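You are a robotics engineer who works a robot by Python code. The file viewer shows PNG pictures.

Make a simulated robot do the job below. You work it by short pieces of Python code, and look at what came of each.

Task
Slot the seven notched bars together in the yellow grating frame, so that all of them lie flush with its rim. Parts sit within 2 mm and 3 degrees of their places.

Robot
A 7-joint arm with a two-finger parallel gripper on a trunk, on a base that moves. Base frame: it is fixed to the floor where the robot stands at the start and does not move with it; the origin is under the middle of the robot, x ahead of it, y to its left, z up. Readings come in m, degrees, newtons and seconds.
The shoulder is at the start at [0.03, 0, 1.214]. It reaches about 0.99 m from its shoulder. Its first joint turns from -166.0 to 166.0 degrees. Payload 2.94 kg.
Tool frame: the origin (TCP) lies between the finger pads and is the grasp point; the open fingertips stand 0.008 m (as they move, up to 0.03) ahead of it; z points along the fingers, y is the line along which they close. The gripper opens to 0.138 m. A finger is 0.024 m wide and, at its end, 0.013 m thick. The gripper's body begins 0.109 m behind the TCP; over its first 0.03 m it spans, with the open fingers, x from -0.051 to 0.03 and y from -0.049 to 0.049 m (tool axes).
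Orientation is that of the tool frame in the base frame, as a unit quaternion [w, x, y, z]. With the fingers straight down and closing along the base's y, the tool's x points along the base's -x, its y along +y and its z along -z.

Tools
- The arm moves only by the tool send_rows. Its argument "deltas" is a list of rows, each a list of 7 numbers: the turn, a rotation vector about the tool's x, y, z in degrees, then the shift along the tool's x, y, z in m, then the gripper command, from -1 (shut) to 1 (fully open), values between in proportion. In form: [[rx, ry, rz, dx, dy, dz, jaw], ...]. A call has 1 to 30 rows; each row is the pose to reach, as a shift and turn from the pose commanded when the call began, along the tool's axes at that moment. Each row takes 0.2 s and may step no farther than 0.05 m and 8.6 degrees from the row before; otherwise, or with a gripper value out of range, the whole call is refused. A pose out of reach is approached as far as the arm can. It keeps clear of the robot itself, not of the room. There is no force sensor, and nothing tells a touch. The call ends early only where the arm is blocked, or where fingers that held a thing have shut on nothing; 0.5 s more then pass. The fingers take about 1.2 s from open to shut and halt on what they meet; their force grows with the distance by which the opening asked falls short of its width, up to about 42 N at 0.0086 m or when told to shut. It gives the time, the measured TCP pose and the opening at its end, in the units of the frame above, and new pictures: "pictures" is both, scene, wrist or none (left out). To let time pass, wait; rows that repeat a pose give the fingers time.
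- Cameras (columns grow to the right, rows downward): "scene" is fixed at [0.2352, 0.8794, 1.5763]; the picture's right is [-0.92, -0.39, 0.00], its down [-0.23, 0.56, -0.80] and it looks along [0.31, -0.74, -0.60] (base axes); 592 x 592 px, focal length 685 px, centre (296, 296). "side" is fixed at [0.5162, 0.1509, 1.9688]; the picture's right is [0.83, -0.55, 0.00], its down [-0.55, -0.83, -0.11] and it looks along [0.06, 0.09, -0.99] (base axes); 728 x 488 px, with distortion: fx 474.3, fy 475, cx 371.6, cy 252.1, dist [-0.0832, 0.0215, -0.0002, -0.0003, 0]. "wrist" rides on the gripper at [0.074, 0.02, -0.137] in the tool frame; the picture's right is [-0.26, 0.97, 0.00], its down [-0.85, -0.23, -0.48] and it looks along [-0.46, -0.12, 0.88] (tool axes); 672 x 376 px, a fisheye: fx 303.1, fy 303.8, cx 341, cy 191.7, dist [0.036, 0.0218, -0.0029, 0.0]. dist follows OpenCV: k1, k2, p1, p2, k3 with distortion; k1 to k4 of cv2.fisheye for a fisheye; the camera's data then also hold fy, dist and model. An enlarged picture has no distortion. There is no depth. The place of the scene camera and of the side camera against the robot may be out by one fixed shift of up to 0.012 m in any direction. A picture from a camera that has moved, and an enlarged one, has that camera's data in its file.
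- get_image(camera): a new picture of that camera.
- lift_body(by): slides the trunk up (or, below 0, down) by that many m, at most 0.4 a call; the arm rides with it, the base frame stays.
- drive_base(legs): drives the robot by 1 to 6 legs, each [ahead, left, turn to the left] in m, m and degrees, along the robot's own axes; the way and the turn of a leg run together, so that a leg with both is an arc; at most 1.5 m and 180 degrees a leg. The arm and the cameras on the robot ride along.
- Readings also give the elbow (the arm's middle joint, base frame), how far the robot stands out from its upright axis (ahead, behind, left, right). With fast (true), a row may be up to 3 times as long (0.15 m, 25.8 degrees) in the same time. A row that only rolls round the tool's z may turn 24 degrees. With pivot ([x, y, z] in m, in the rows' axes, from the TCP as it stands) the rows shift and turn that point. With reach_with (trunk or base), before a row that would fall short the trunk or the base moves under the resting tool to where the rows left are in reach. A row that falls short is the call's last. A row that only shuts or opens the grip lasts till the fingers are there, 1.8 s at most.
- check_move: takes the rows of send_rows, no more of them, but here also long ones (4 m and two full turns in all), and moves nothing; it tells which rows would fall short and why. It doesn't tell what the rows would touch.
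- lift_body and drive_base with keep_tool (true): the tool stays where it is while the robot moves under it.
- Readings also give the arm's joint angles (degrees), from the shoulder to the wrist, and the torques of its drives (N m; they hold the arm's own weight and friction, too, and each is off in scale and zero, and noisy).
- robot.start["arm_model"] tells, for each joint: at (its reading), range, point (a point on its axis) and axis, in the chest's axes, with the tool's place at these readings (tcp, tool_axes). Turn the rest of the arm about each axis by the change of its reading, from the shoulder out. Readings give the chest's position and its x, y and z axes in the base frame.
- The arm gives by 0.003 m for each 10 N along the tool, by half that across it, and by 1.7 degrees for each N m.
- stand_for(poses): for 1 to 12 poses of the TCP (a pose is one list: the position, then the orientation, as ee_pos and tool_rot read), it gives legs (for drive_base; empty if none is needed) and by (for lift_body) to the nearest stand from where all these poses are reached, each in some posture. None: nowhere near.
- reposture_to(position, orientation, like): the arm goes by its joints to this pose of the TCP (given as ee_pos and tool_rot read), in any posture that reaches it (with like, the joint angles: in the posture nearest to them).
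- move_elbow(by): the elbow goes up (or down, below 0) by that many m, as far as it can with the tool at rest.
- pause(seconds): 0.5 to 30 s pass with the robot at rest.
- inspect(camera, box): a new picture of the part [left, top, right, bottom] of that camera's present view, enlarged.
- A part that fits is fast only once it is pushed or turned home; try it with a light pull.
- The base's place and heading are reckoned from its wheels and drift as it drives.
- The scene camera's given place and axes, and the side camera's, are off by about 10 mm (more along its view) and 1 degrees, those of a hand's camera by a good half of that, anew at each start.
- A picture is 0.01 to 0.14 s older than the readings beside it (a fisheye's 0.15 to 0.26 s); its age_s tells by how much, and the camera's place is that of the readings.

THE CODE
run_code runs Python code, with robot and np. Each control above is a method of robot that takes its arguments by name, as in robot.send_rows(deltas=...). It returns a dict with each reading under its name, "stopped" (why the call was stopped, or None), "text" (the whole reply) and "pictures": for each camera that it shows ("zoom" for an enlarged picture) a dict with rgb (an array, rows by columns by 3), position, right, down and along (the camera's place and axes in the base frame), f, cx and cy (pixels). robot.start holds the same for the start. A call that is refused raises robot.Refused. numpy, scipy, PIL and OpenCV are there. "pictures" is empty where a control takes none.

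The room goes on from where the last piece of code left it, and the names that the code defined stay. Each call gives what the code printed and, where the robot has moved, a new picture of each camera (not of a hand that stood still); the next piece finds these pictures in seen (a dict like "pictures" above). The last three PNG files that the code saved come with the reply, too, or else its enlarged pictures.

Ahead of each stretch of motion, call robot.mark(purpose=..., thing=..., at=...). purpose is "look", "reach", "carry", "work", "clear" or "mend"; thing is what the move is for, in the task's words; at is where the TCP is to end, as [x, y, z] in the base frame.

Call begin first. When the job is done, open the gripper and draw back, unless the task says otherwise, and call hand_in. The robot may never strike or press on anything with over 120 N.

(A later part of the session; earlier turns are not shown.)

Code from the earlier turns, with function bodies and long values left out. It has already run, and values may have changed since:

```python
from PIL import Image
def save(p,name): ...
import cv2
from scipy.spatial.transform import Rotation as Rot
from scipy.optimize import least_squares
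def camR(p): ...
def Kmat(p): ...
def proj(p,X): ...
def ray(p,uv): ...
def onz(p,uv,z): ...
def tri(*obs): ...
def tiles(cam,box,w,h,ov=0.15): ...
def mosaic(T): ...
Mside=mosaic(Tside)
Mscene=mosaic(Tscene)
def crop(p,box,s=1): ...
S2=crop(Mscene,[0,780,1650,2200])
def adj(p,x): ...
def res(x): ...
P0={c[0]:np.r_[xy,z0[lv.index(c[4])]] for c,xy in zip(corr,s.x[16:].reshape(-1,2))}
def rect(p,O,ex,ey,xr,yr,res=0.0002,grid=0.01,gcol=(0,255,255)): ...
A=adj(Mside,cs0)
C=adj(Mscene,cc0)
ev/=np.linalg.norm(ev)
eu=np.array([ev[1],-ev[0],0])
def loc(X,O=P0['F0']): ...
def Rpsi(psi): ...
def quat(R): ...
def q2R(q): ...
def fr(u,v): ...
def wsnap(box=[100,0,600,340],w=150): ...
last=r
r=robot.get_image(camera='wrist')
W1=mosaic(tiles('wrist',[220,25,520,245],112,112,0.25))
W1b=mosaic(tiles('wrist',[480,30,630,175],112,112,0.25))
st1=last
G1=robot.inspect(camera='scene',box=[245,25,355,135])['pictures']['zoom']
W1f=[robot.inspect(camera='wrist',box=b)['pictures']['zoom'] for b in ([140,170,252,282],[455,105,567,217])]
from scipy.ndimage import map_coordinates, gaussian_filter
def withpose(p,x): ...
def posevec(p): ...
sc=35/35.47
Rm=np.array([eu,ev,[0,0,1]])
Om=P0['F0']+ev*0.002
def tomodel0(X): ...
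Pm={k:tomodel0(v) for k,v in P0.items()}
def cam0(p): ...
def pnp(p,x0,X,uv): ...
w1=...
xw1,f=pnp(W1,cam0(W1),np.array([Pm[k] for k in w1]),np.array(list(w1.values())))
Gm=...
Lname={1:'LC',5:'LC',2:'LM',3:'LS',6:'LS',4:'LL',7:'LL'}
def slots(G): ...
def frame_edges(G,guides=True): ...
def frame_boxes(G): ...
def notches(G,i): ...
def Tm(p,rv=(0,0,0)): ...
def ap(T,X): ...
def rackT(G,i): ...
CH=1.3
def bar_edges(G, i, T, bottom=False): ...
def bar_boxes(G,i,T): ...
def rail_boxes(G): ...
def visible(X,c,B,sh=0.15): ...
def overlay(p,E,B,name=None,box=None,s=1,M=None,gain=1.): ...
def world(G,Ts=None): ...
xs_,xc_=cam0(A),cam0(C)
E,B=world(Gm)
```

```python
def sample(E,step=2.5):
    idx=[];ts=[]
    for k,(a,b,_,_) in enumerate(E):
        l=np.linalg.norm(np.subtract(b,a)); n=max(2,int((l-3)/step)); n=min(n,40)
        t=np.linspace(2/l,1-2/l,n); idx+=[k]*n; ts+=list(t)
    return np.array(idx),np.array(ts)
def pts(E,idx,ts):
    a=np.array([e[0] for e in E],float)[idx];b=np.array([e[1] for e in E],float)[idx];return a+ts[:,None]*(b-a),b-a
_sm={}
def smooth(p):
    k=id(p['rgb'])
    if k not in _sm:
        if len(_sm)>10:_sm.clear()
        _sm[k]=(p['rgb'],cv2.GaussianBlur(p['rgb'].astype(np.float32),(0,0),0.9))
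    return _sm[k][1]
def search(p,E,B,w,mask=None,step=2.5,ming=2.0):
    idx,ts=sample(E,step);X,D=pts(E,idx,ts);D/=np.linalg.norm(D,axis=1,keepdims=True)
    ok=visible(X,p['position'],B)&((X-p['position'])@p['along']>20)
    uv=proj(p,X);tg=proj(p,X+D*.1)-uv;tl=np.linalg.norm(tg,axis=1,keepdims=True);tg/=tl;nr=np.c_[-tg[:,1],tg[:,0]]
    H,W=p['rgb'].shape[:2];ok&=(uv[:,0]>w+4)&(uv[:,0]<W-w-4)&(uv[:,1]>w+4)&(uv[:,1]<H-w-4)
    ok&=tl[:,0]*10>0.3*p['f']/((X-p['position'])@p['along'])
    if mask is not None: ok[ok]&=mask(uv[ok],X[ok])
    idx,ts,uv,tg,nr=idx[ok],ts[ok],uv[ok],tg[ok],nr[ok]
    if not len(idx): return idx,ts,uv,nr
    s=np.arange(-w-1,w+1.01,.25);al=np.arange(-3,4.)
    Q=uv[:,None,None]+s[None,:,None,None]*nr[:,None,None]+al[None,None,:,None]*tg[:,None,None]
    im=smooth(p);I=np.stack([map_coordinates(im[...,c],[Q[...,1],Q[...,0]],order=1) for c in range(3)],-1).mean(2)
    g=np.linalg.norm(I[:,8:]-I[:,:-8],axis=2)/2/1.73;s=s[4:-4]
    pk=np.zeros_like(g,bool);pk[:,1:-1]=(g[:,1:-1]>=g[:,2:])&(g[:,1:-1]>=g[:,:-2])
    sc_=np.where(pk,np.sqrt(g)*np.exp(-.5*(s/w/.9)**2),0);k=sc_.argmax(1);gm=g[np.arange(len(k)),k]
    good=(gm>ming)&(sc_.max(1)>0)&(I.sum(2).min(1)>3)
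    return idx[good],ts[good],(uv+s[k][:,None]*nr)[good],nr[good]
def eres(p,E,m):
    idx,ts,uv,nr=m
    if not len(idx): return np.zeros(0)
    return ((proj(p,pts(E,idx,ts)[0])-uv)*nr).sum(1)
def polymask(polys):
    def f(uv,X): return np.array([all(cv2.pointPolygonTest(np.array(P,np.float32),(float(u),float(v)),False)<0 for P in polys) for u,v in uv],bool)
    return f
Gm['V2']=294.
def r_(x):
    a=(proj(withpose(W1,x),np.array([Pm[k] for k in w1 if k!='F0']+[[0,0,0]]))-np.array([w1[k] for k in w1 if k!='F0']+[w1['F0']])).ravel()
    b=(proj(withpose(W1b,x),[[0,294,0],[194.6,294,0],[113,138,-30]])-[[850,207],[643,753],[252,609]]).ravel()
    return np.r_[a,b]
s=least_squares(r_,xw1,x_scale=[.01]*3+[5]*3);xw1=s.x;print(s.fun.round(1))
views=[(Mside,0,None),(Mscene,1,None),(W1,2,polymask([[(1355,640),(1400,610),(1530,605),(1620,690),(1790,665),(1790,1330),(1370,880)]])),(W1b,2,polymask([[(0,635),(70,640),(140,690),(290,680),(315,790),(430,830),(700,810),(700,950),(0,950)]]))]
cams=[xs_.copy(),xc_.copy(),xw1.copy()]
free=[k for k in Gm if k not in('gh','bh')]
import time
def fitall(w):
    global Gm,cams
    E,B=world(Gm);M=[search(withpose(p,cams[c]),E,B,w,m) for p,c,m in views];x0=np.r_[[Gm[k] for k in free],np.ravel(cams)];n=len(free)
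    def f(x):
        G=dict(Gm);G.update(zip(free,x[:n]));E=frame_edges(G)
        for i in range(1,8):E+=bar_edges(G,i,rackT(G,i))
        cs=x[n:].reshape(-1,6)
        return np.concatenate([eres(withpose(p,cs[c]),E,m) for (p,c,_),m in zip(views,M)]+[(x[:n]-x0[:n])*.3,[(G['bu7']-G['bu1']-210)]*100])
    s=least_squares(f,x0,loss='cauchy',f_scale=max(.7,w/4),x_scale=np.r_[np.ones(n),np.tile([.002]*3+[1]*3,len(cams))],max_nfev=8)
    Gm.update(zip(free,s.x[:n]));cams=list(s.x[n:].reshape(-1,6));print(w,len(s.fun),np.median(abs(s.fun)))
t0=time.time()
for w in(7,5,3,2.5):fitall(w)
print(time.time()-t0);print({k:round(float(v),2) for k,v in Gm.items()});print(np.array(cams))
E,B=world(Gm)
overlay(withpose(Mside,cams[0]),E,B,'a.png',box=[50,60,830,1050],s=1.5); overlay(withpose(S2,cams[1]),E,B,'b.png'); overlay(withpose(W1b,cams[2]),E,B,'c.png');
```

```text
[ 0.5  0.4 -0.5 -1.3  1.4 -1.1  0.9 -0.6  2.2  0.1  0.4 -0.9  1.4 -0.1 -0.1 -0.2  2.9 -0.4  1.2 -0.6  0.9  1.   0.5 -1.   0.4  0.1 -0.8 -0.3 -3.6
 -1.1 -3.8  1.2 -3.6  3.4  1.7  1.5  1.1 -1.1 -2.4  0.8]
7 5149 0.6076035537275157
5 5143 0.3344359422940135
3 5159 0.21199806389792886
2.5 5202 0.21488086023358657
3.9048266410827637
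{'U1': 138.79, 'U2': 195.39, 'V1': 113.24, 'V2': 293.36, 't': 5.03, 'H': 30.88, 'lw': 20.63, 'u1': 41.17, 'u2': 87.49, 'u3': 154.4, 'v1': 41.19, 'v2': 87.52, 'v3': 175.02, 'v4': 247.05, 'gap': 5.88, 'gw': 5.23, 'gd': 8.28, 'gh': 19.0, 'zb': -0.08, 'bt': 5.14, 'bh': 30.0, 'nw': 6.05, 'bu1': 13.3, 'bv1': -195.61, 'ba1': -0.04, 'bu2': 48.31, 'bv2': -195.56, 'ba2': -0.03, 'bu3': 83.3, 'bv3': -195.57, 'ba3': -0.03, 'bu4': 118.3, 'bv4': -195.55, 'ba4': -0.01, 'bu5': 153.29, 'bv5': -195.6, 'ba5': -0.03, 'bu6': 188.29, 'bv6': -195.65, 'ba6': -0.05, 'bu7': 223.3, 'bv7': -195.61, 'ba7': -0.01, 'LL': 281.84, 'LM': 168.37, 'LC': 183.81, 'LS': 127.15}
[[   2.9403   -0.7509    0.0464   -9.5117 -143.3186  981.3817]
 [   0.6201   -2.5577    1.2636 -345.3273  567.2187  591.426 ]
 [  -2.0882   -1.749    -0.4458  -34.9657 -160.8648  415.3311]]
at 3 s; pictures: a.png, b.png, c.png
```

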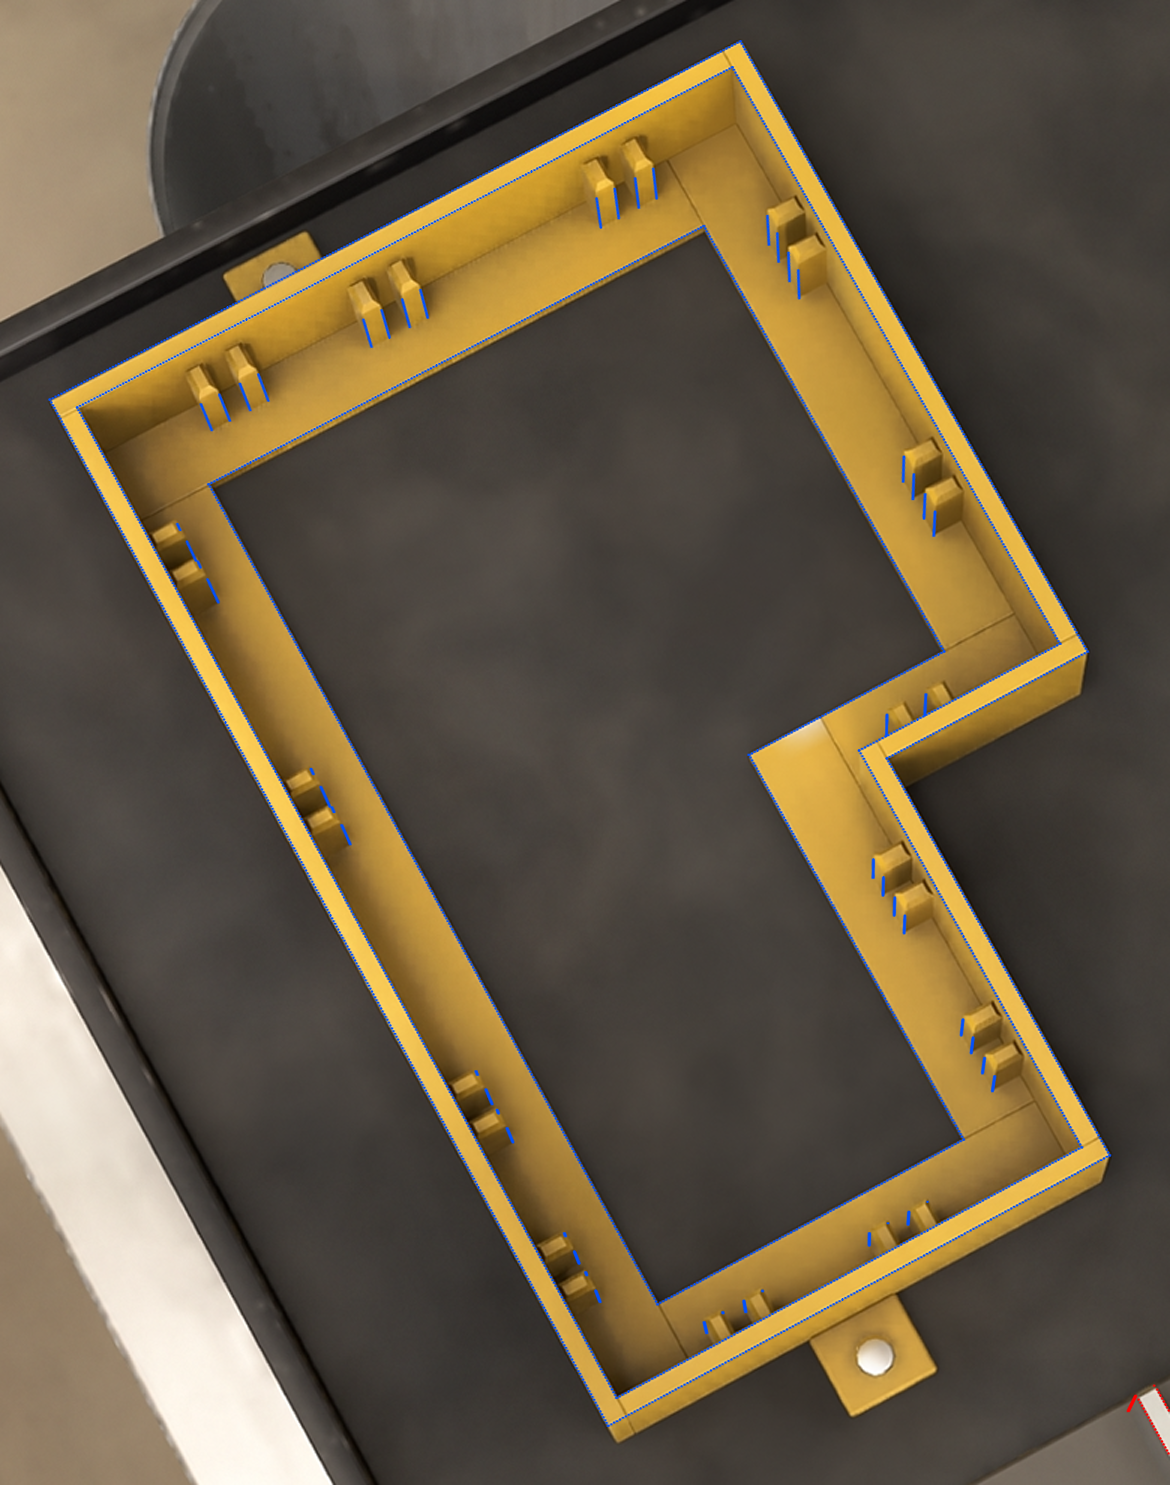

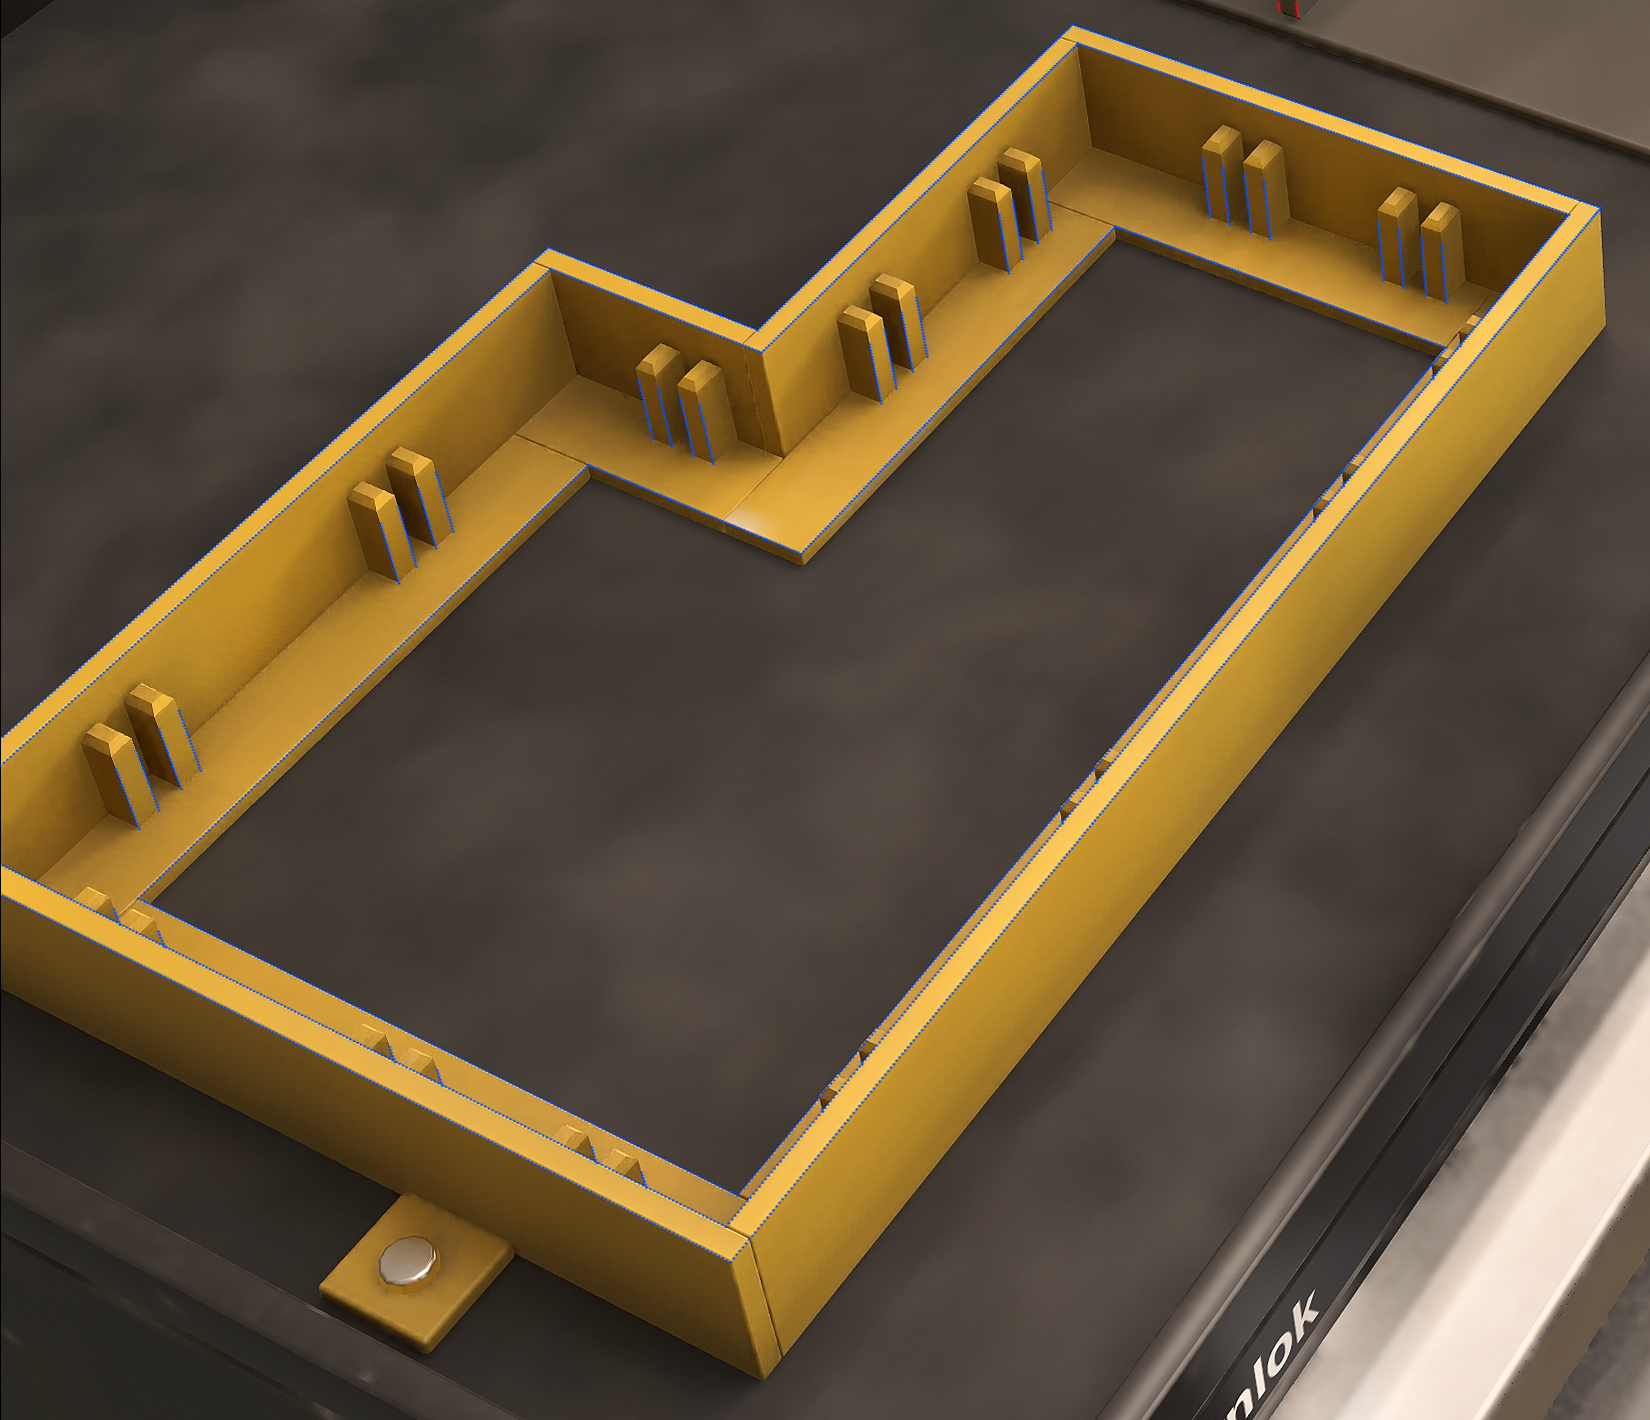

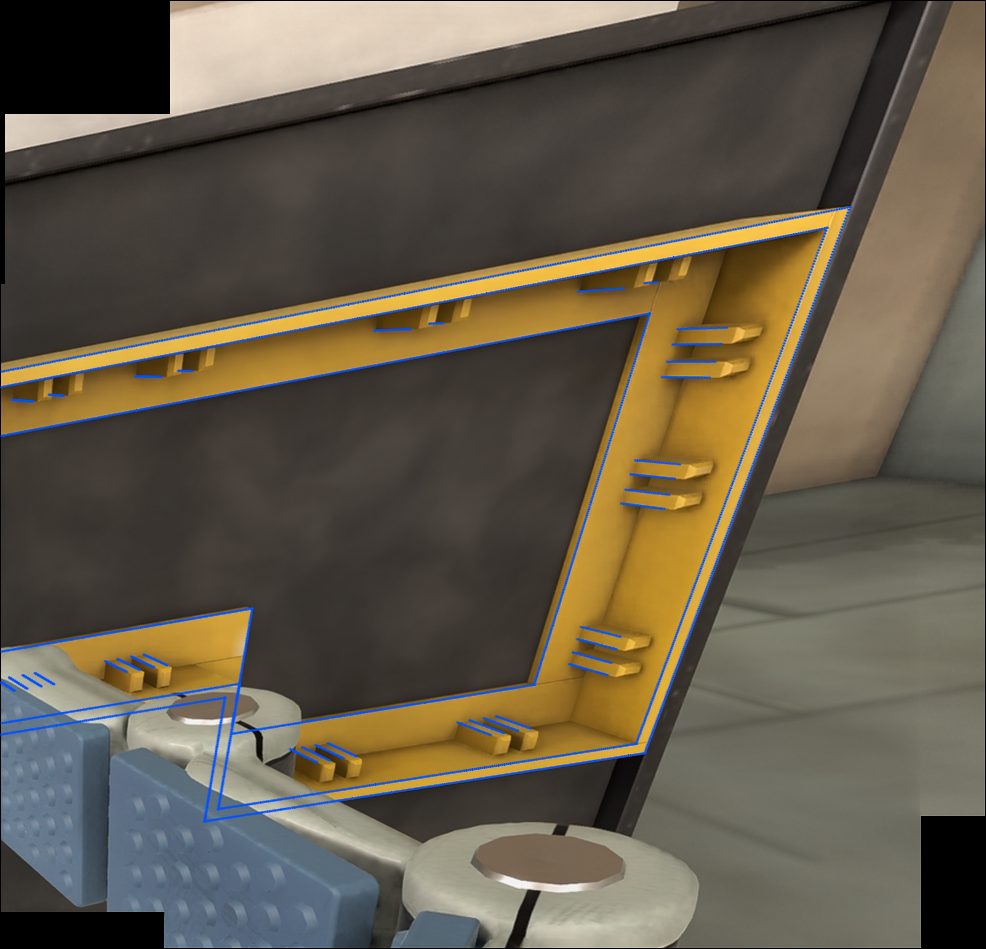

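```python
def Tcam_model(x):  # camera->model (mm)
    T=np.eye(4);T[:3,:3]=Rot.from_rotvec(x[:3]).as_matrix().T;T[:3,3]=x[3:6];return T
def x_from_T(T): return np.r_[Rot.from_matrix(T[:3,:3].T).as_rotvec(),T[:3,3]]
def Tcam_base(p):
    T=np.eye(4);T[:3,:3]=camR(p).T;T[:3,3]=np.array(p['position'])*1000;return T
def Tread(r):
    T=np.eye(4);T[:3,:3]=q2R(r['tool_rot']);T[:3,3]=np.array(r['ee_pos'])*1000;return T
def show(T): return np.r_[T[:3,3],Rot.from_matrix(T[:3,:3]).as_rotvec(degrees=True)].round(2)
inv=np.linalg.inv
for s_ in(1,34/35):
    for p,x in((Mside,cams[0]),(Mscene,cams[1]),(W1,cams[2])):
        Tc=Tcam_model(x);Tc[:3,3]*=s_;Tb=Tcam_base(p)@inv(Tc);print(s_,show(Tb),ap(Tb,rackT(Gm,7)[:3,3]*s_))
print(show(inv(Tread(st1))@Tcam_base(W1)),show(inv(Tread(robot.start))@Tcam_base(robot.start['pictures']['wrist'])))
def TT(p,psi):
    T=np.eye(4);T[:3,:3]=Rpsi(psi);T[:3,3]=p;return T
def jawof(mm): return mm/138*2-1
def rows_from(T0,Ts,jaws):
    Ti=inv(T0);out=[]
    for T,j in zip(Ts,np.broadcast_to(jaws,len(Ts))):
        D=Ti@T;out.append([*map(float,Rot.from_matrix(D[:3,:3]).as_rotvec(degrees=True)),*map(float,D[:3,3]/1000),float(j)])
    return out
from math import comb
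def sstep(x): x=np.clip(x,0,1);return x*x*(3-2*x)
def curve(T0,T1,ctrl=(),dpsi=None,rw=(0,1),vmax=38,wmax=8.2,n=None,ramp=3):
    # Bezier through control points; yaw turned on the way within window rw of the path
    P=np.array([T0[:3,3],*ctrl,T1[:3,3]],float);k=len(P)-1;t=np.linspace(0,1,600)
    X=sum(comb(k,i)*(t**i*(1-t)**(k-i))[:,None]*P[i] for i in range(k+1))
    return timed(T0,T1,X,np.clip((t-rw[0])/(rw[1]-rw[0]),0,1),dpsi,vmax,wmax,n,ramp)
def timed(T0,T1,X,a,dpsi=None,vmax=38,wmax=8.2,n=None,ramp=3):
    D=T1[:3,:3]@T0[:3,:3].T;yaw=np.degrees(np.arctan2(D[1,0]-D[0,1],D[0,0]+D[1,1]))
    if dpsi is not None: yaw+=360*np.round((dpsi-yaw)/360)
    rest=Rot.from_matrix(D@Rot.from_euler('z',-yaw,degrees=True).as_matrix()).as_rotvec()
    vm=np.broadcast_to(vmax,len(X))[1:]
    c=np.r_[0,np.cumsum(np.maximum(np.linalg.norm(np.diff(X,axis=0),axis=1)/vm,abs(np.diff(a)*yaw)/wmax)+1e-9)]
    n=n or int(np.ceil(c[-1]+ramp-1))
    while True:
        v=np.minimum(1,np.minimum(np.arange(1,n+1),np.arange(n,0,-1))/ramp)
        if v.sum()>=c[-1]:break
        n+=1
    q=np.cumsum(v)/v.sum()*c[-1];out=[]
    for qq in q:
        aa=np.interp(qq,c,a);T=np.eye(4);T[:3,3]=[np.interp(qq,c,X[:,i]) for i in range(3)]
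        T[:3,:3]=Rot.from_rotvec(rest*aa).as_matrix()@Rot.from_euler('z',yaw*aa,degrees=True).as_matrix()@T0[:3,:3];out.append(T)
    return out
Tcmd=Tread(st1)
def send(Ts,jaws,pr=True):
    global Tcmd,last
    jaws=np.broadcast_to(jaws,len(Ts))
    for i in range(0,len(Ts),30):
        last=robot.send_rows(deltas=rows_from(Tcmd,Ts[i:i+30],jaws[i:i+30]));Tcmd=Ts[i:i+30][-1].copy()
        if last['stopped']: print('STOPPED',last['stopped']);break
    if pr: print(last['text']);print('read-cmd',(Tread(last)[:3,3]-Tcmd[:3,3]).round(2),Rot.from_matrix(Tread(last)[:3,:3]@Tcmd[:3,:3].T).as_rotvec(degrees=True).round(2))
    return last
Tg=TT([735,68,1080],-94.8)
path=curve(Tcmd,Tg,[[720,72,1200]],rw=(0,.9));print(len(path))
print(robot.check_move(deltas=rows_from(Tcmd,path,jawof(22)))['text'])
```

```text
1 [533.22 291.9  987.18  -0.07   0.26  -4.82] [739.289   78.2159 986.3789]
1 [525.17 280.54 986.34  -0.43   0.52  -4.91] [730.9133  66.538  985.8322]
1 [525.08 303.03 980.15   0.03   0.15  -4.82] [731.1494  89.3454 979.3914]
0.9714285714285714 [ 532.73  287.87 1015.23   -0.07    0.26   -4.82] [ 732.915    80.2926 1014.4481]
0.9714285714285714 [ 516.89  297.65 1003.19   -0.43    0.52   -4.91] [ 716.7501   89.7627 1002.7027]
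0.9714285714285714 [523.73 298.53 992.02   0.03   0.15  -4.82] [723.9109  90.947  991.2802]
[  74.32   21.1  -137.3   -19.92  -26.07  102.71] [  73.     20.   -137.5   -19.95  -25.97  102.73]
15
every row is in reach
at 3 s; pictures: scene, wrist, side
```

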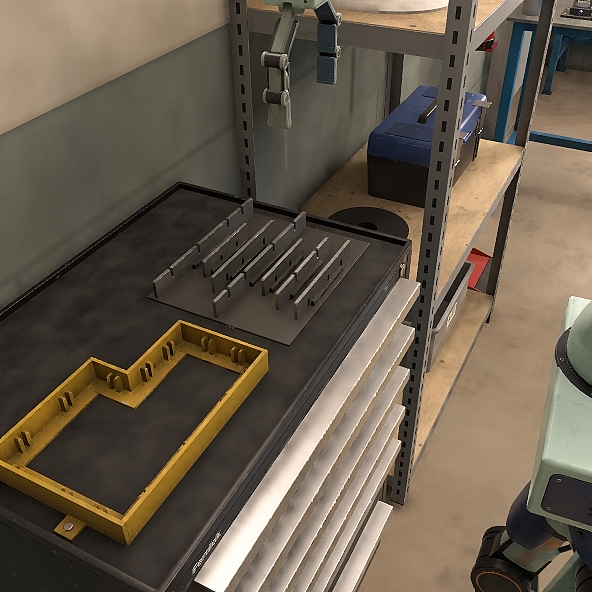

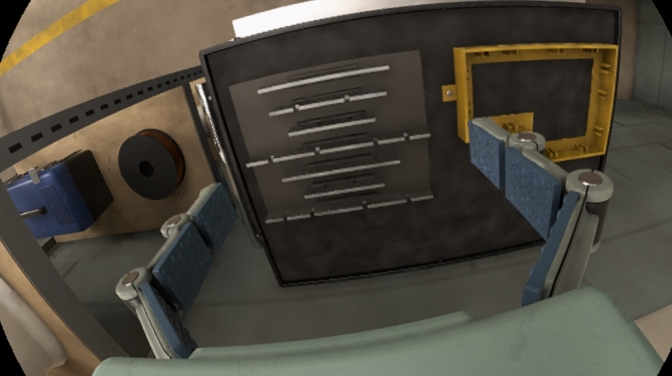

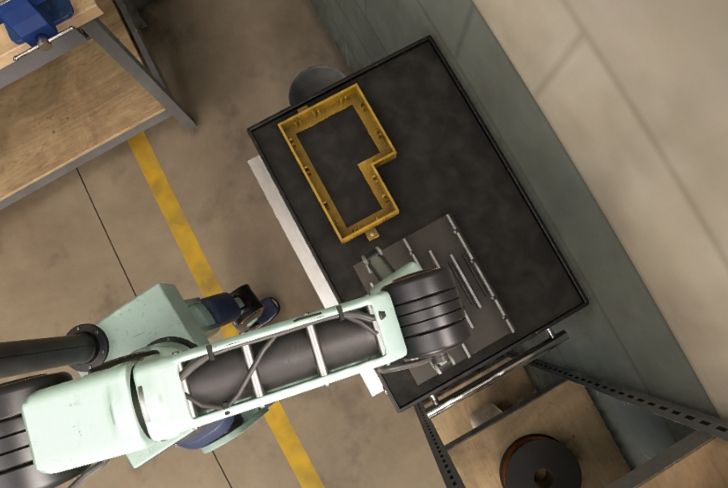

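```python
Tg=TT([728,89,1058],-94.8)
path=curve(Tcmd,Tg,[[720,91,1190]],rw=(0,.9))
robot.mark(purpose='reach',thing='long notched bar',at=[0.728,0.089,1.0])
send(path,np.interp(np.arange(len(path)),[0,len(path)-5],[0.85,jawof(22)]))
st2=last
W2=mosaic(tiles('wrist',[170,0,480,320],112,112,0.25)); print(W2['rgb'].shape,W2['f']); save(W2,'a.png')
print(show(inv(Tread(st2))@Tcam_base(W2)))
```

```text
time: 6.3
ee_pos: [0.7266, 0.0917, 1.0561]
tool_rot: [0.001, 0.736, 0.677, -0.002]
width: 0.0215
joint angles: [6.2, 46.9, -15.6, 68.1, 12.1, 66.6, 73.3]
joint torques: [-0.12, -20.98, -1.55, -8.1, -0.15, -0.04, 0.05]
elbow: [0.4092, 0.2091, 1.4382]
joints allow a turn about the tool's z of: [110.0, -270.0]
trunk travel left (down, up): [-0.434, 0.019]
robot x, y, heading: [0.1008, 0.2463, 0.3]
stands out: [0.675, 0.283, 0.283, 0.283]
chest position: [0.1004, 0.2485, 1.2137]
chest axes: [[1.0, 0.0035, 0.0], [-0.0035, 1.0, -0.0001], [0.0, 0.0001, 1.0]]
read-cmd [-1.4  2.7 -1.9] [-0.24  0.09  0.02]
(1662, 1651, 3) 1274.7
[  72.81   20.78 -137.74  -19.9   -25.95  102.88]
at 6 s; pictures: scene, wrist, side, a.png
```

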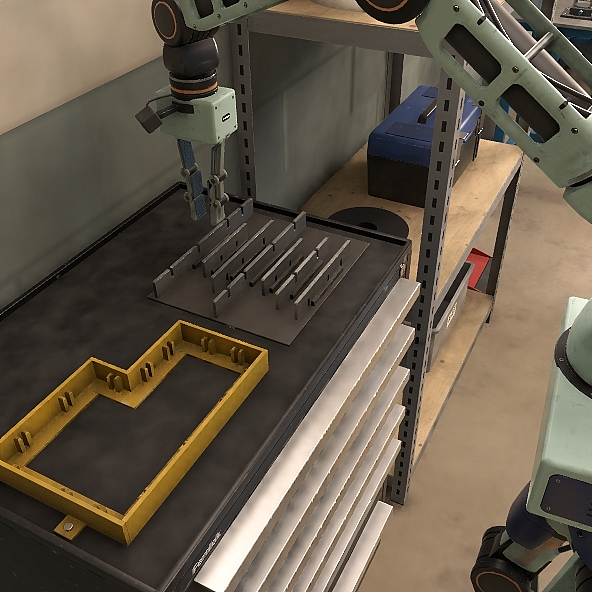

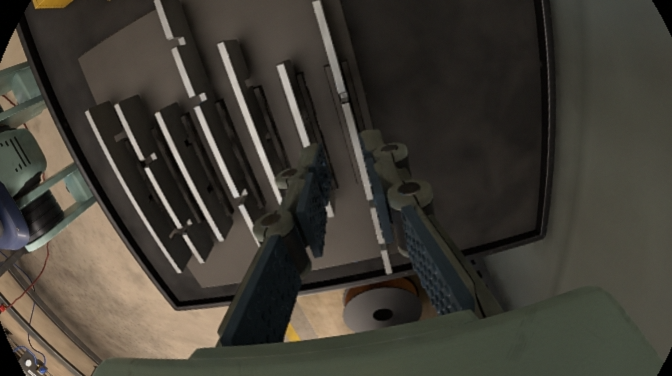

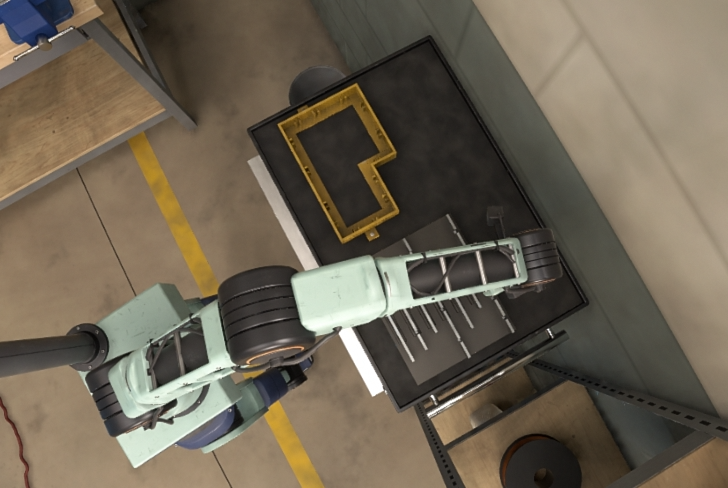

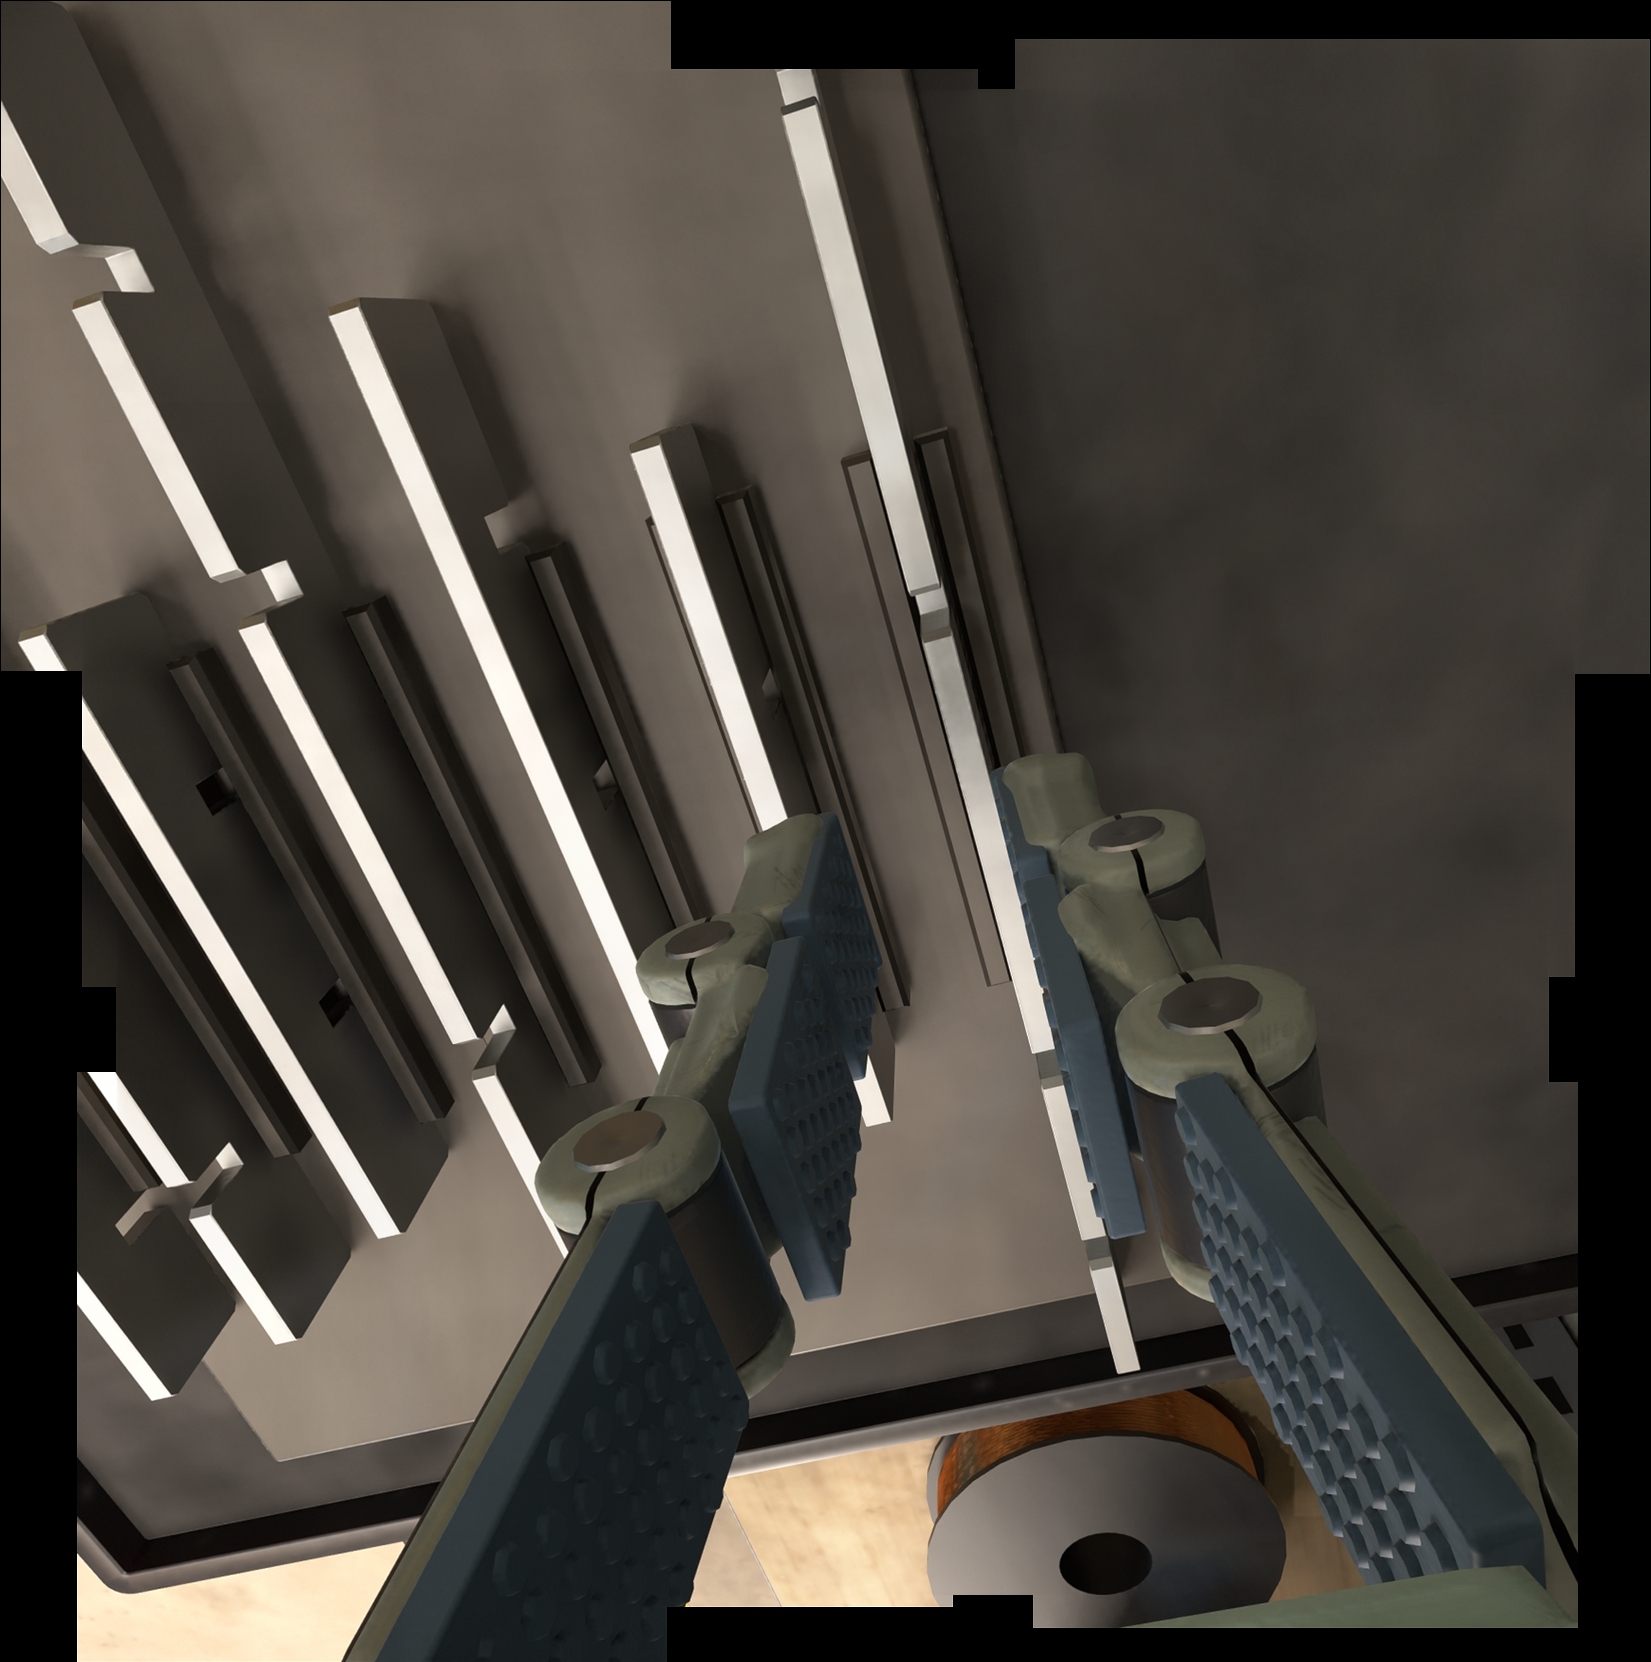

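```python
def bend(i,s): return ap(rackT(Gm,i),[0,s*(Gm[Lname[i]]/2-1.5),0])
x0=x_from_T(Tcam_model(cams[2])@inv(Tcam_base(W1))@Tcam_base(W2))
xw2,f=pnp(W2,x0,np.array([bend(5,1),bend(6,1),bend(3,1),bend(3,-1),bend(2,-1),bend(1,-1),bend(6,-1),bend(7,-1)]),np.array([(345,311),(646,449),(33,637),(390,1236),(286,1341),(162,1397),(878,1124),(1128,1371)]));print(xw2,x0,f.round(1))
mk2=polymask([[(735,835),(835,800),(895,960),(850,1310),(805,1340),(760,1440),(700,1662),(330,1662),(555,1240),(520,1170),(640,1085),(625,950),(725,900)],[(985,760),(1090,740),(1215,820),(1330,1010),(1340,1130),(1651,1600),(1651,1662),(1100,1662),(1360,1570),(1150,1260),(1095,1250)]])
views.append((W2,3,mk2));cams.append(xw2)
for w in(4,3,2.5):fitall(w)
print({k:round(float(v),2) for k,v in Gm.items()});print(np.array(cams))
print('baseline model',np.linalg.norm(cams[3][3:]-cams[2][3:]),'read',np.linalg.norm(W2['position']-W1['position'])*1000)
Xn=np.eye(4);Xn[:3,:3]=Rot.from_rotvec([-19.92,-26.0,102.77],degrees=True).as_matrix();Xn[:3,3]=[73.8,20.2,-137.3]
print('cmd',np.linalg.norm((Tcmd@Xn)[:3,3]-(Tread(st1)@Xn)[:3,3]))
G2=robot.inspect(camera='scene',box=[155,140,254,239])['pictures']['zoom']; G2z=crop(G2,[100,100,500,560],3); G2z['rgb']=np.clip(G2z['rgb']*1.7,0,255).astype(np.uint8); save(G2z,'a.png')
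save(crop(G1,[60,60,560,580],2),'b.png')
Image.fromarray(np.hstack([w['rgb'] for w in W1f])).save('c.png')
```

```text
[  -2.6193    0.3525    0.0981  233.209  -127.8672  207.2679] [  -2.6214    0.3524    0.0846  238.9042 -120.1378  214.0366] [-0.5  0.8  0.6  1.   0.2  2.1 -2.1 -2.4 -1.4 -0.8 -1.3 -0.5  0.9 -2.3  3.5  0.9]
4 5821 0.22200578511287716
3 5811 0.22131860875309656
2.5 5808 0.24185228396479264
{'U1': 138.84, 'U2': 195.45, 'V1': 113.26, 'V2': 293.38, 't': 5.05, 'H': 30.88, 'lw': 20.63, 'u1': 41.21, 'u2': 87.51, 'u3': 154.42, 'v1': 41.2, 'v2': 87.53, 'v3': 175.02, 'v4': 247.07, 'gap': 5.88, 'gw': 5.23, 'gd': 8.28, 'gh': 19.0, 'zb': -0.04, 'bt': 5.09, 'bh': 30.0, 'nw': 6.08, 'bu1': 13.3, 'bv1': -195.62, 'ba1': -0.04, 'bu2': 48.3, 'bv2': -195.56, 'ba2': -0.02, 'bu3': 83.29, 'bv3': -195.53, 'ba3': 0.0, 'bu4': 118.31, 'bv4': -195.58, 'ba4': -0.02, 'bu5': 153.3, 'bv5': -195.57, 'ba5': -0.03, 'bu6': 188.29, 'bv6': -195.68, 'ba6': -0.02, 'bu7': 223.3, 'bv7': -195.62, 'ba7': -0.03, 'LL': 281.89, 'LM': 168.58, 'LC': 184.0, 'LS': 127.49}
[[   2.9401   -0.7512    0.0423   -7.0128 -144.2249  982.0951]
 [   0.62     -2.5576    1.2636 -345.4037  567.2426  591.3737]
 [  -2.0882   -1.7489   -0.4457  -34.9409 -160.8393  415.3971]
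 [  -2.6168    0.3519    0.0915  232.6494 -126.6975  208.1001]]
baseline model 340.20908040118513 read 342.3199234634175
cmd 341.34270731399937
at 6 s; pictures: a.png, b.png, c.png
```

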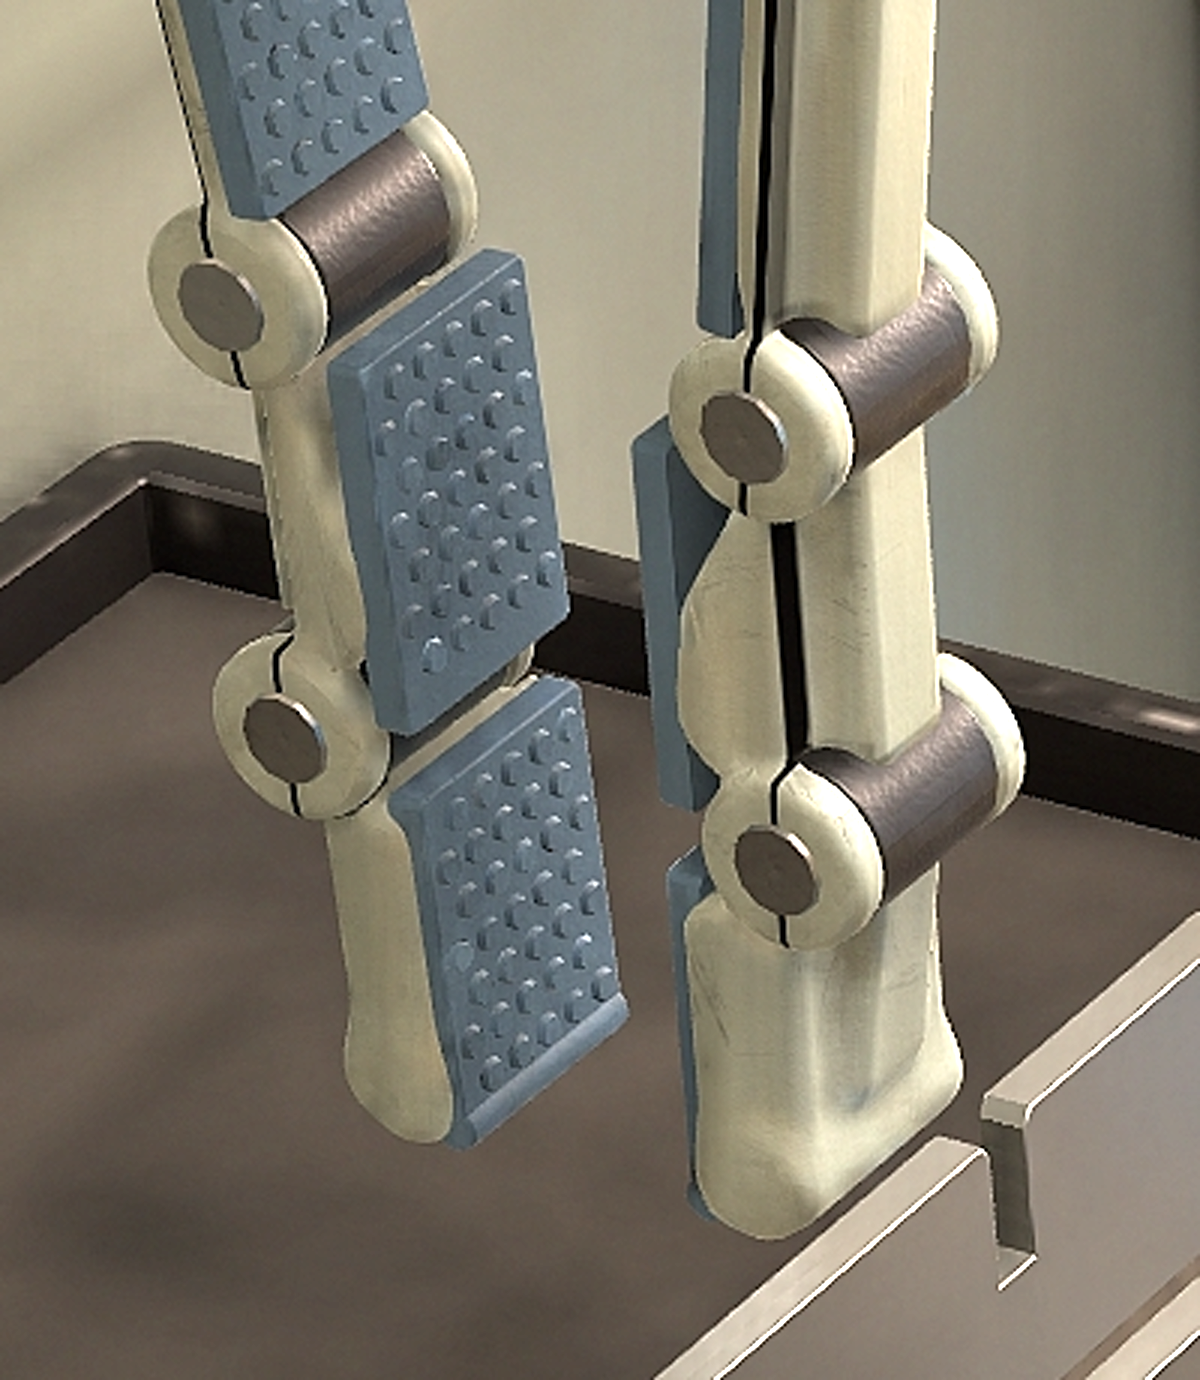

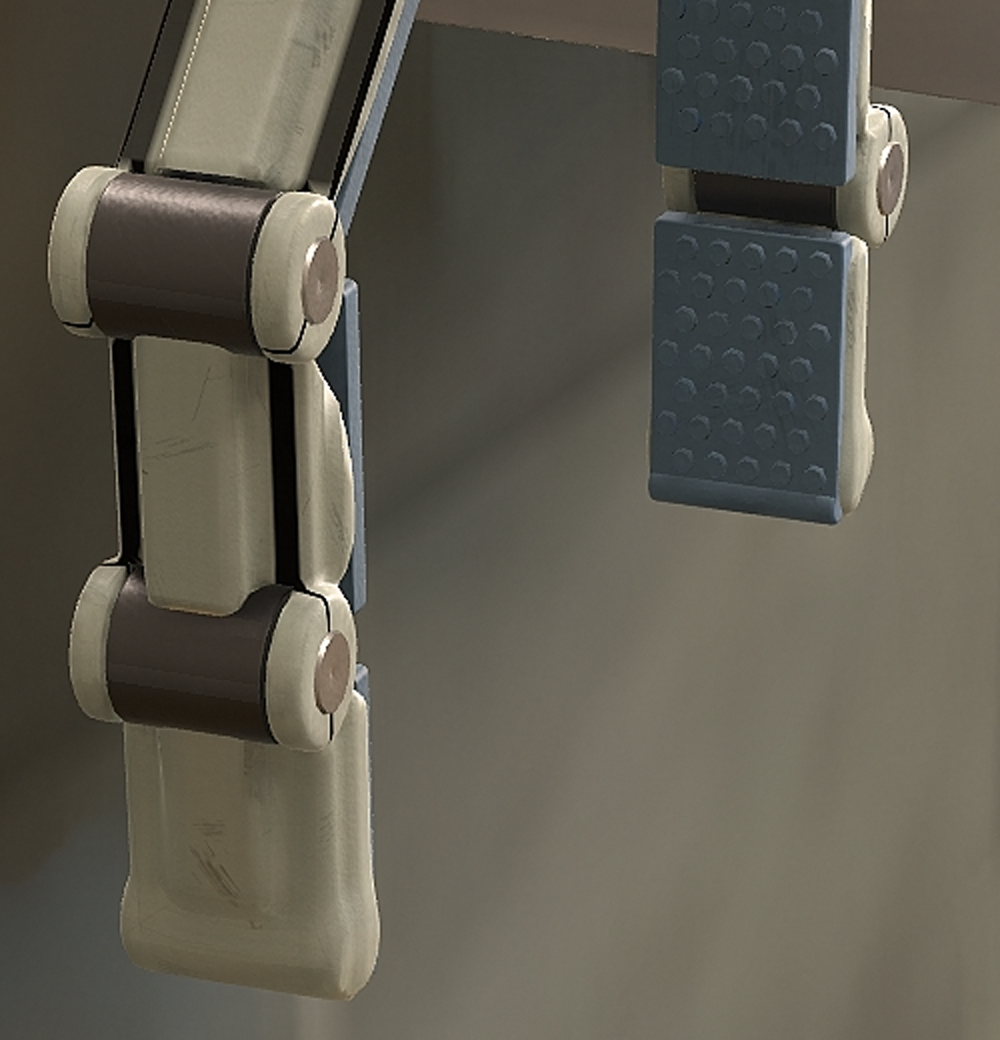

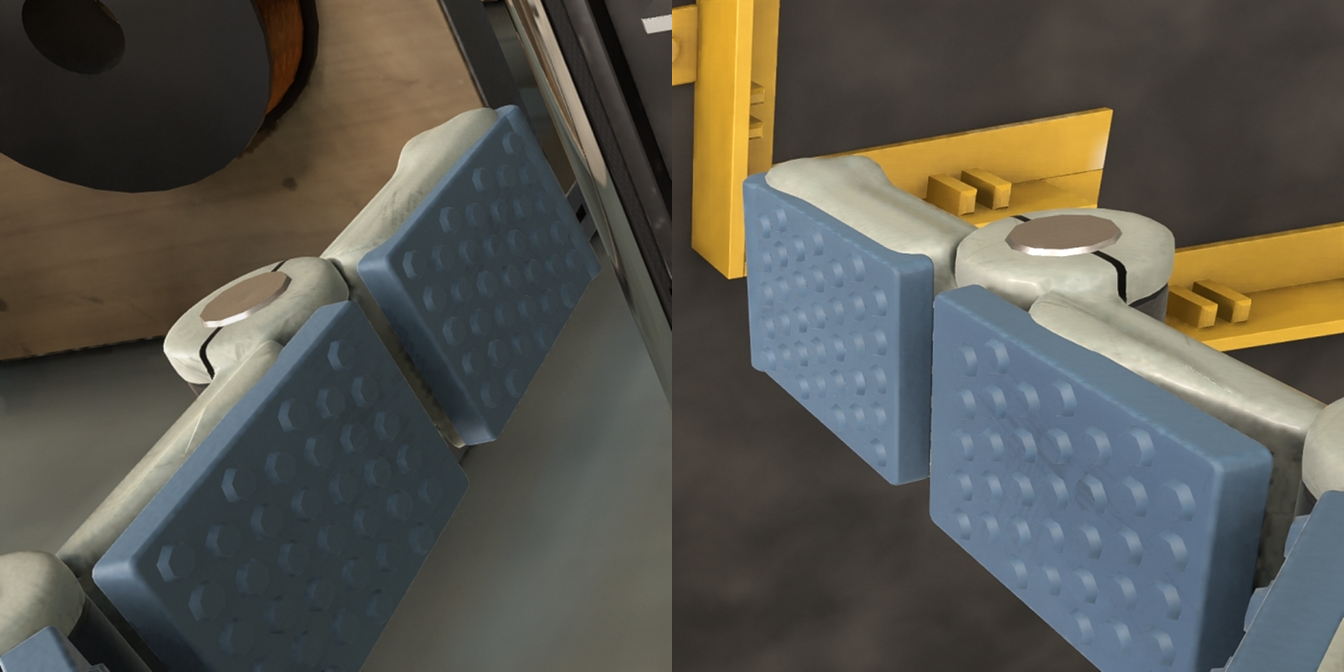

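```python
sC=withpose(G2z,cams[1]);wC=withpose(W2,cams[3])
pin2={}
for k,a,b in [('R2',(217,307),(1210,1002)),('R1',(282,739),(1127,832)),('L2',(741,438),(618,1139)),('L1',(775,871),(699,937)),('Rtip',(462,1147),(997,770))]:
    pin2[k],e=tri((sC,a),(wC,b));print(k,pin2[k],e)
G1z=withpose(crop(G1,[60,60,560,580],2),cams[1]);pin1={}
for k,a,p,b in [('R1',(335,673),W1f[1],(1062-672,233)),('L1',(892,179),W1f[0],(244,297)),('R2',(322,282),W1b,(548,859))]:
    pin1[k],e=tri((G1z,a),(withpose(p,cams[2]),b));print(k,pin1[k],e)
print('pin sep',np.linalg.norm(pin1['R1']-pin1['L1']),np.linalg.norm(pin2['R1']-pin2['L1']),(138-21.5)/(np.linalg.norm(pin1['R1']-pin1['L1'])-np.linalg.norm(pin2['R1']-pin2['L1'])))
for pin,c in((pin1,2),(pin2,3)):
    Tt=Tcam_model(cams[c]);
    for k,v in pin.items(): print(k,ap(Xn,ap(inv(Tt),v)*34/35))
```

```text
R2 [ 243.0814 -181.7174  113.5852] [0.4118, 0.4118]
R1 [ 241.9329 -181.8623   72.4851] [0.3612, 0.3612]
L2 [ 190.1673 -181.124   114.0914] [0.4978, 0.4978]
L1 [ 191.088  -181.2893   72.7816] [0.3544, 0.3544]
Rtip [ 228.6793 -183.4005   34.4704] [0.4972, 0.4972]
R1 [ 12.4392 -88.0464 302.5595] [0.6727, 0.6727]
L1 [  26.3501 -256.2757  302.9404] [0.8488, 0.8488]
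R2 [ 12.3039 -87.0621 343.57  ] [0.5421, 0.5421]
pin sep 168.8039594792839 50.848927098889824 0.9876645162903968
R1 [ 22.0328  86.7488 -27.6399]
L1 [ 23.0674 -77.2289 -27.7188]
R2 [ 21.9518  87.6413 -67.4803]
R2 [ 21.0934  30.7495 -45.1045]
R1 [21.2622 29.7633 -5.1754]
L2 [ 21.5532 -20.6552 -45.4336]
L1 [ 21.7081 -19.6306  -5.3072]
Rtip [20.0282 17.0113 31.8053]
at 6 s; pictures: none, as the robot has not moved
```

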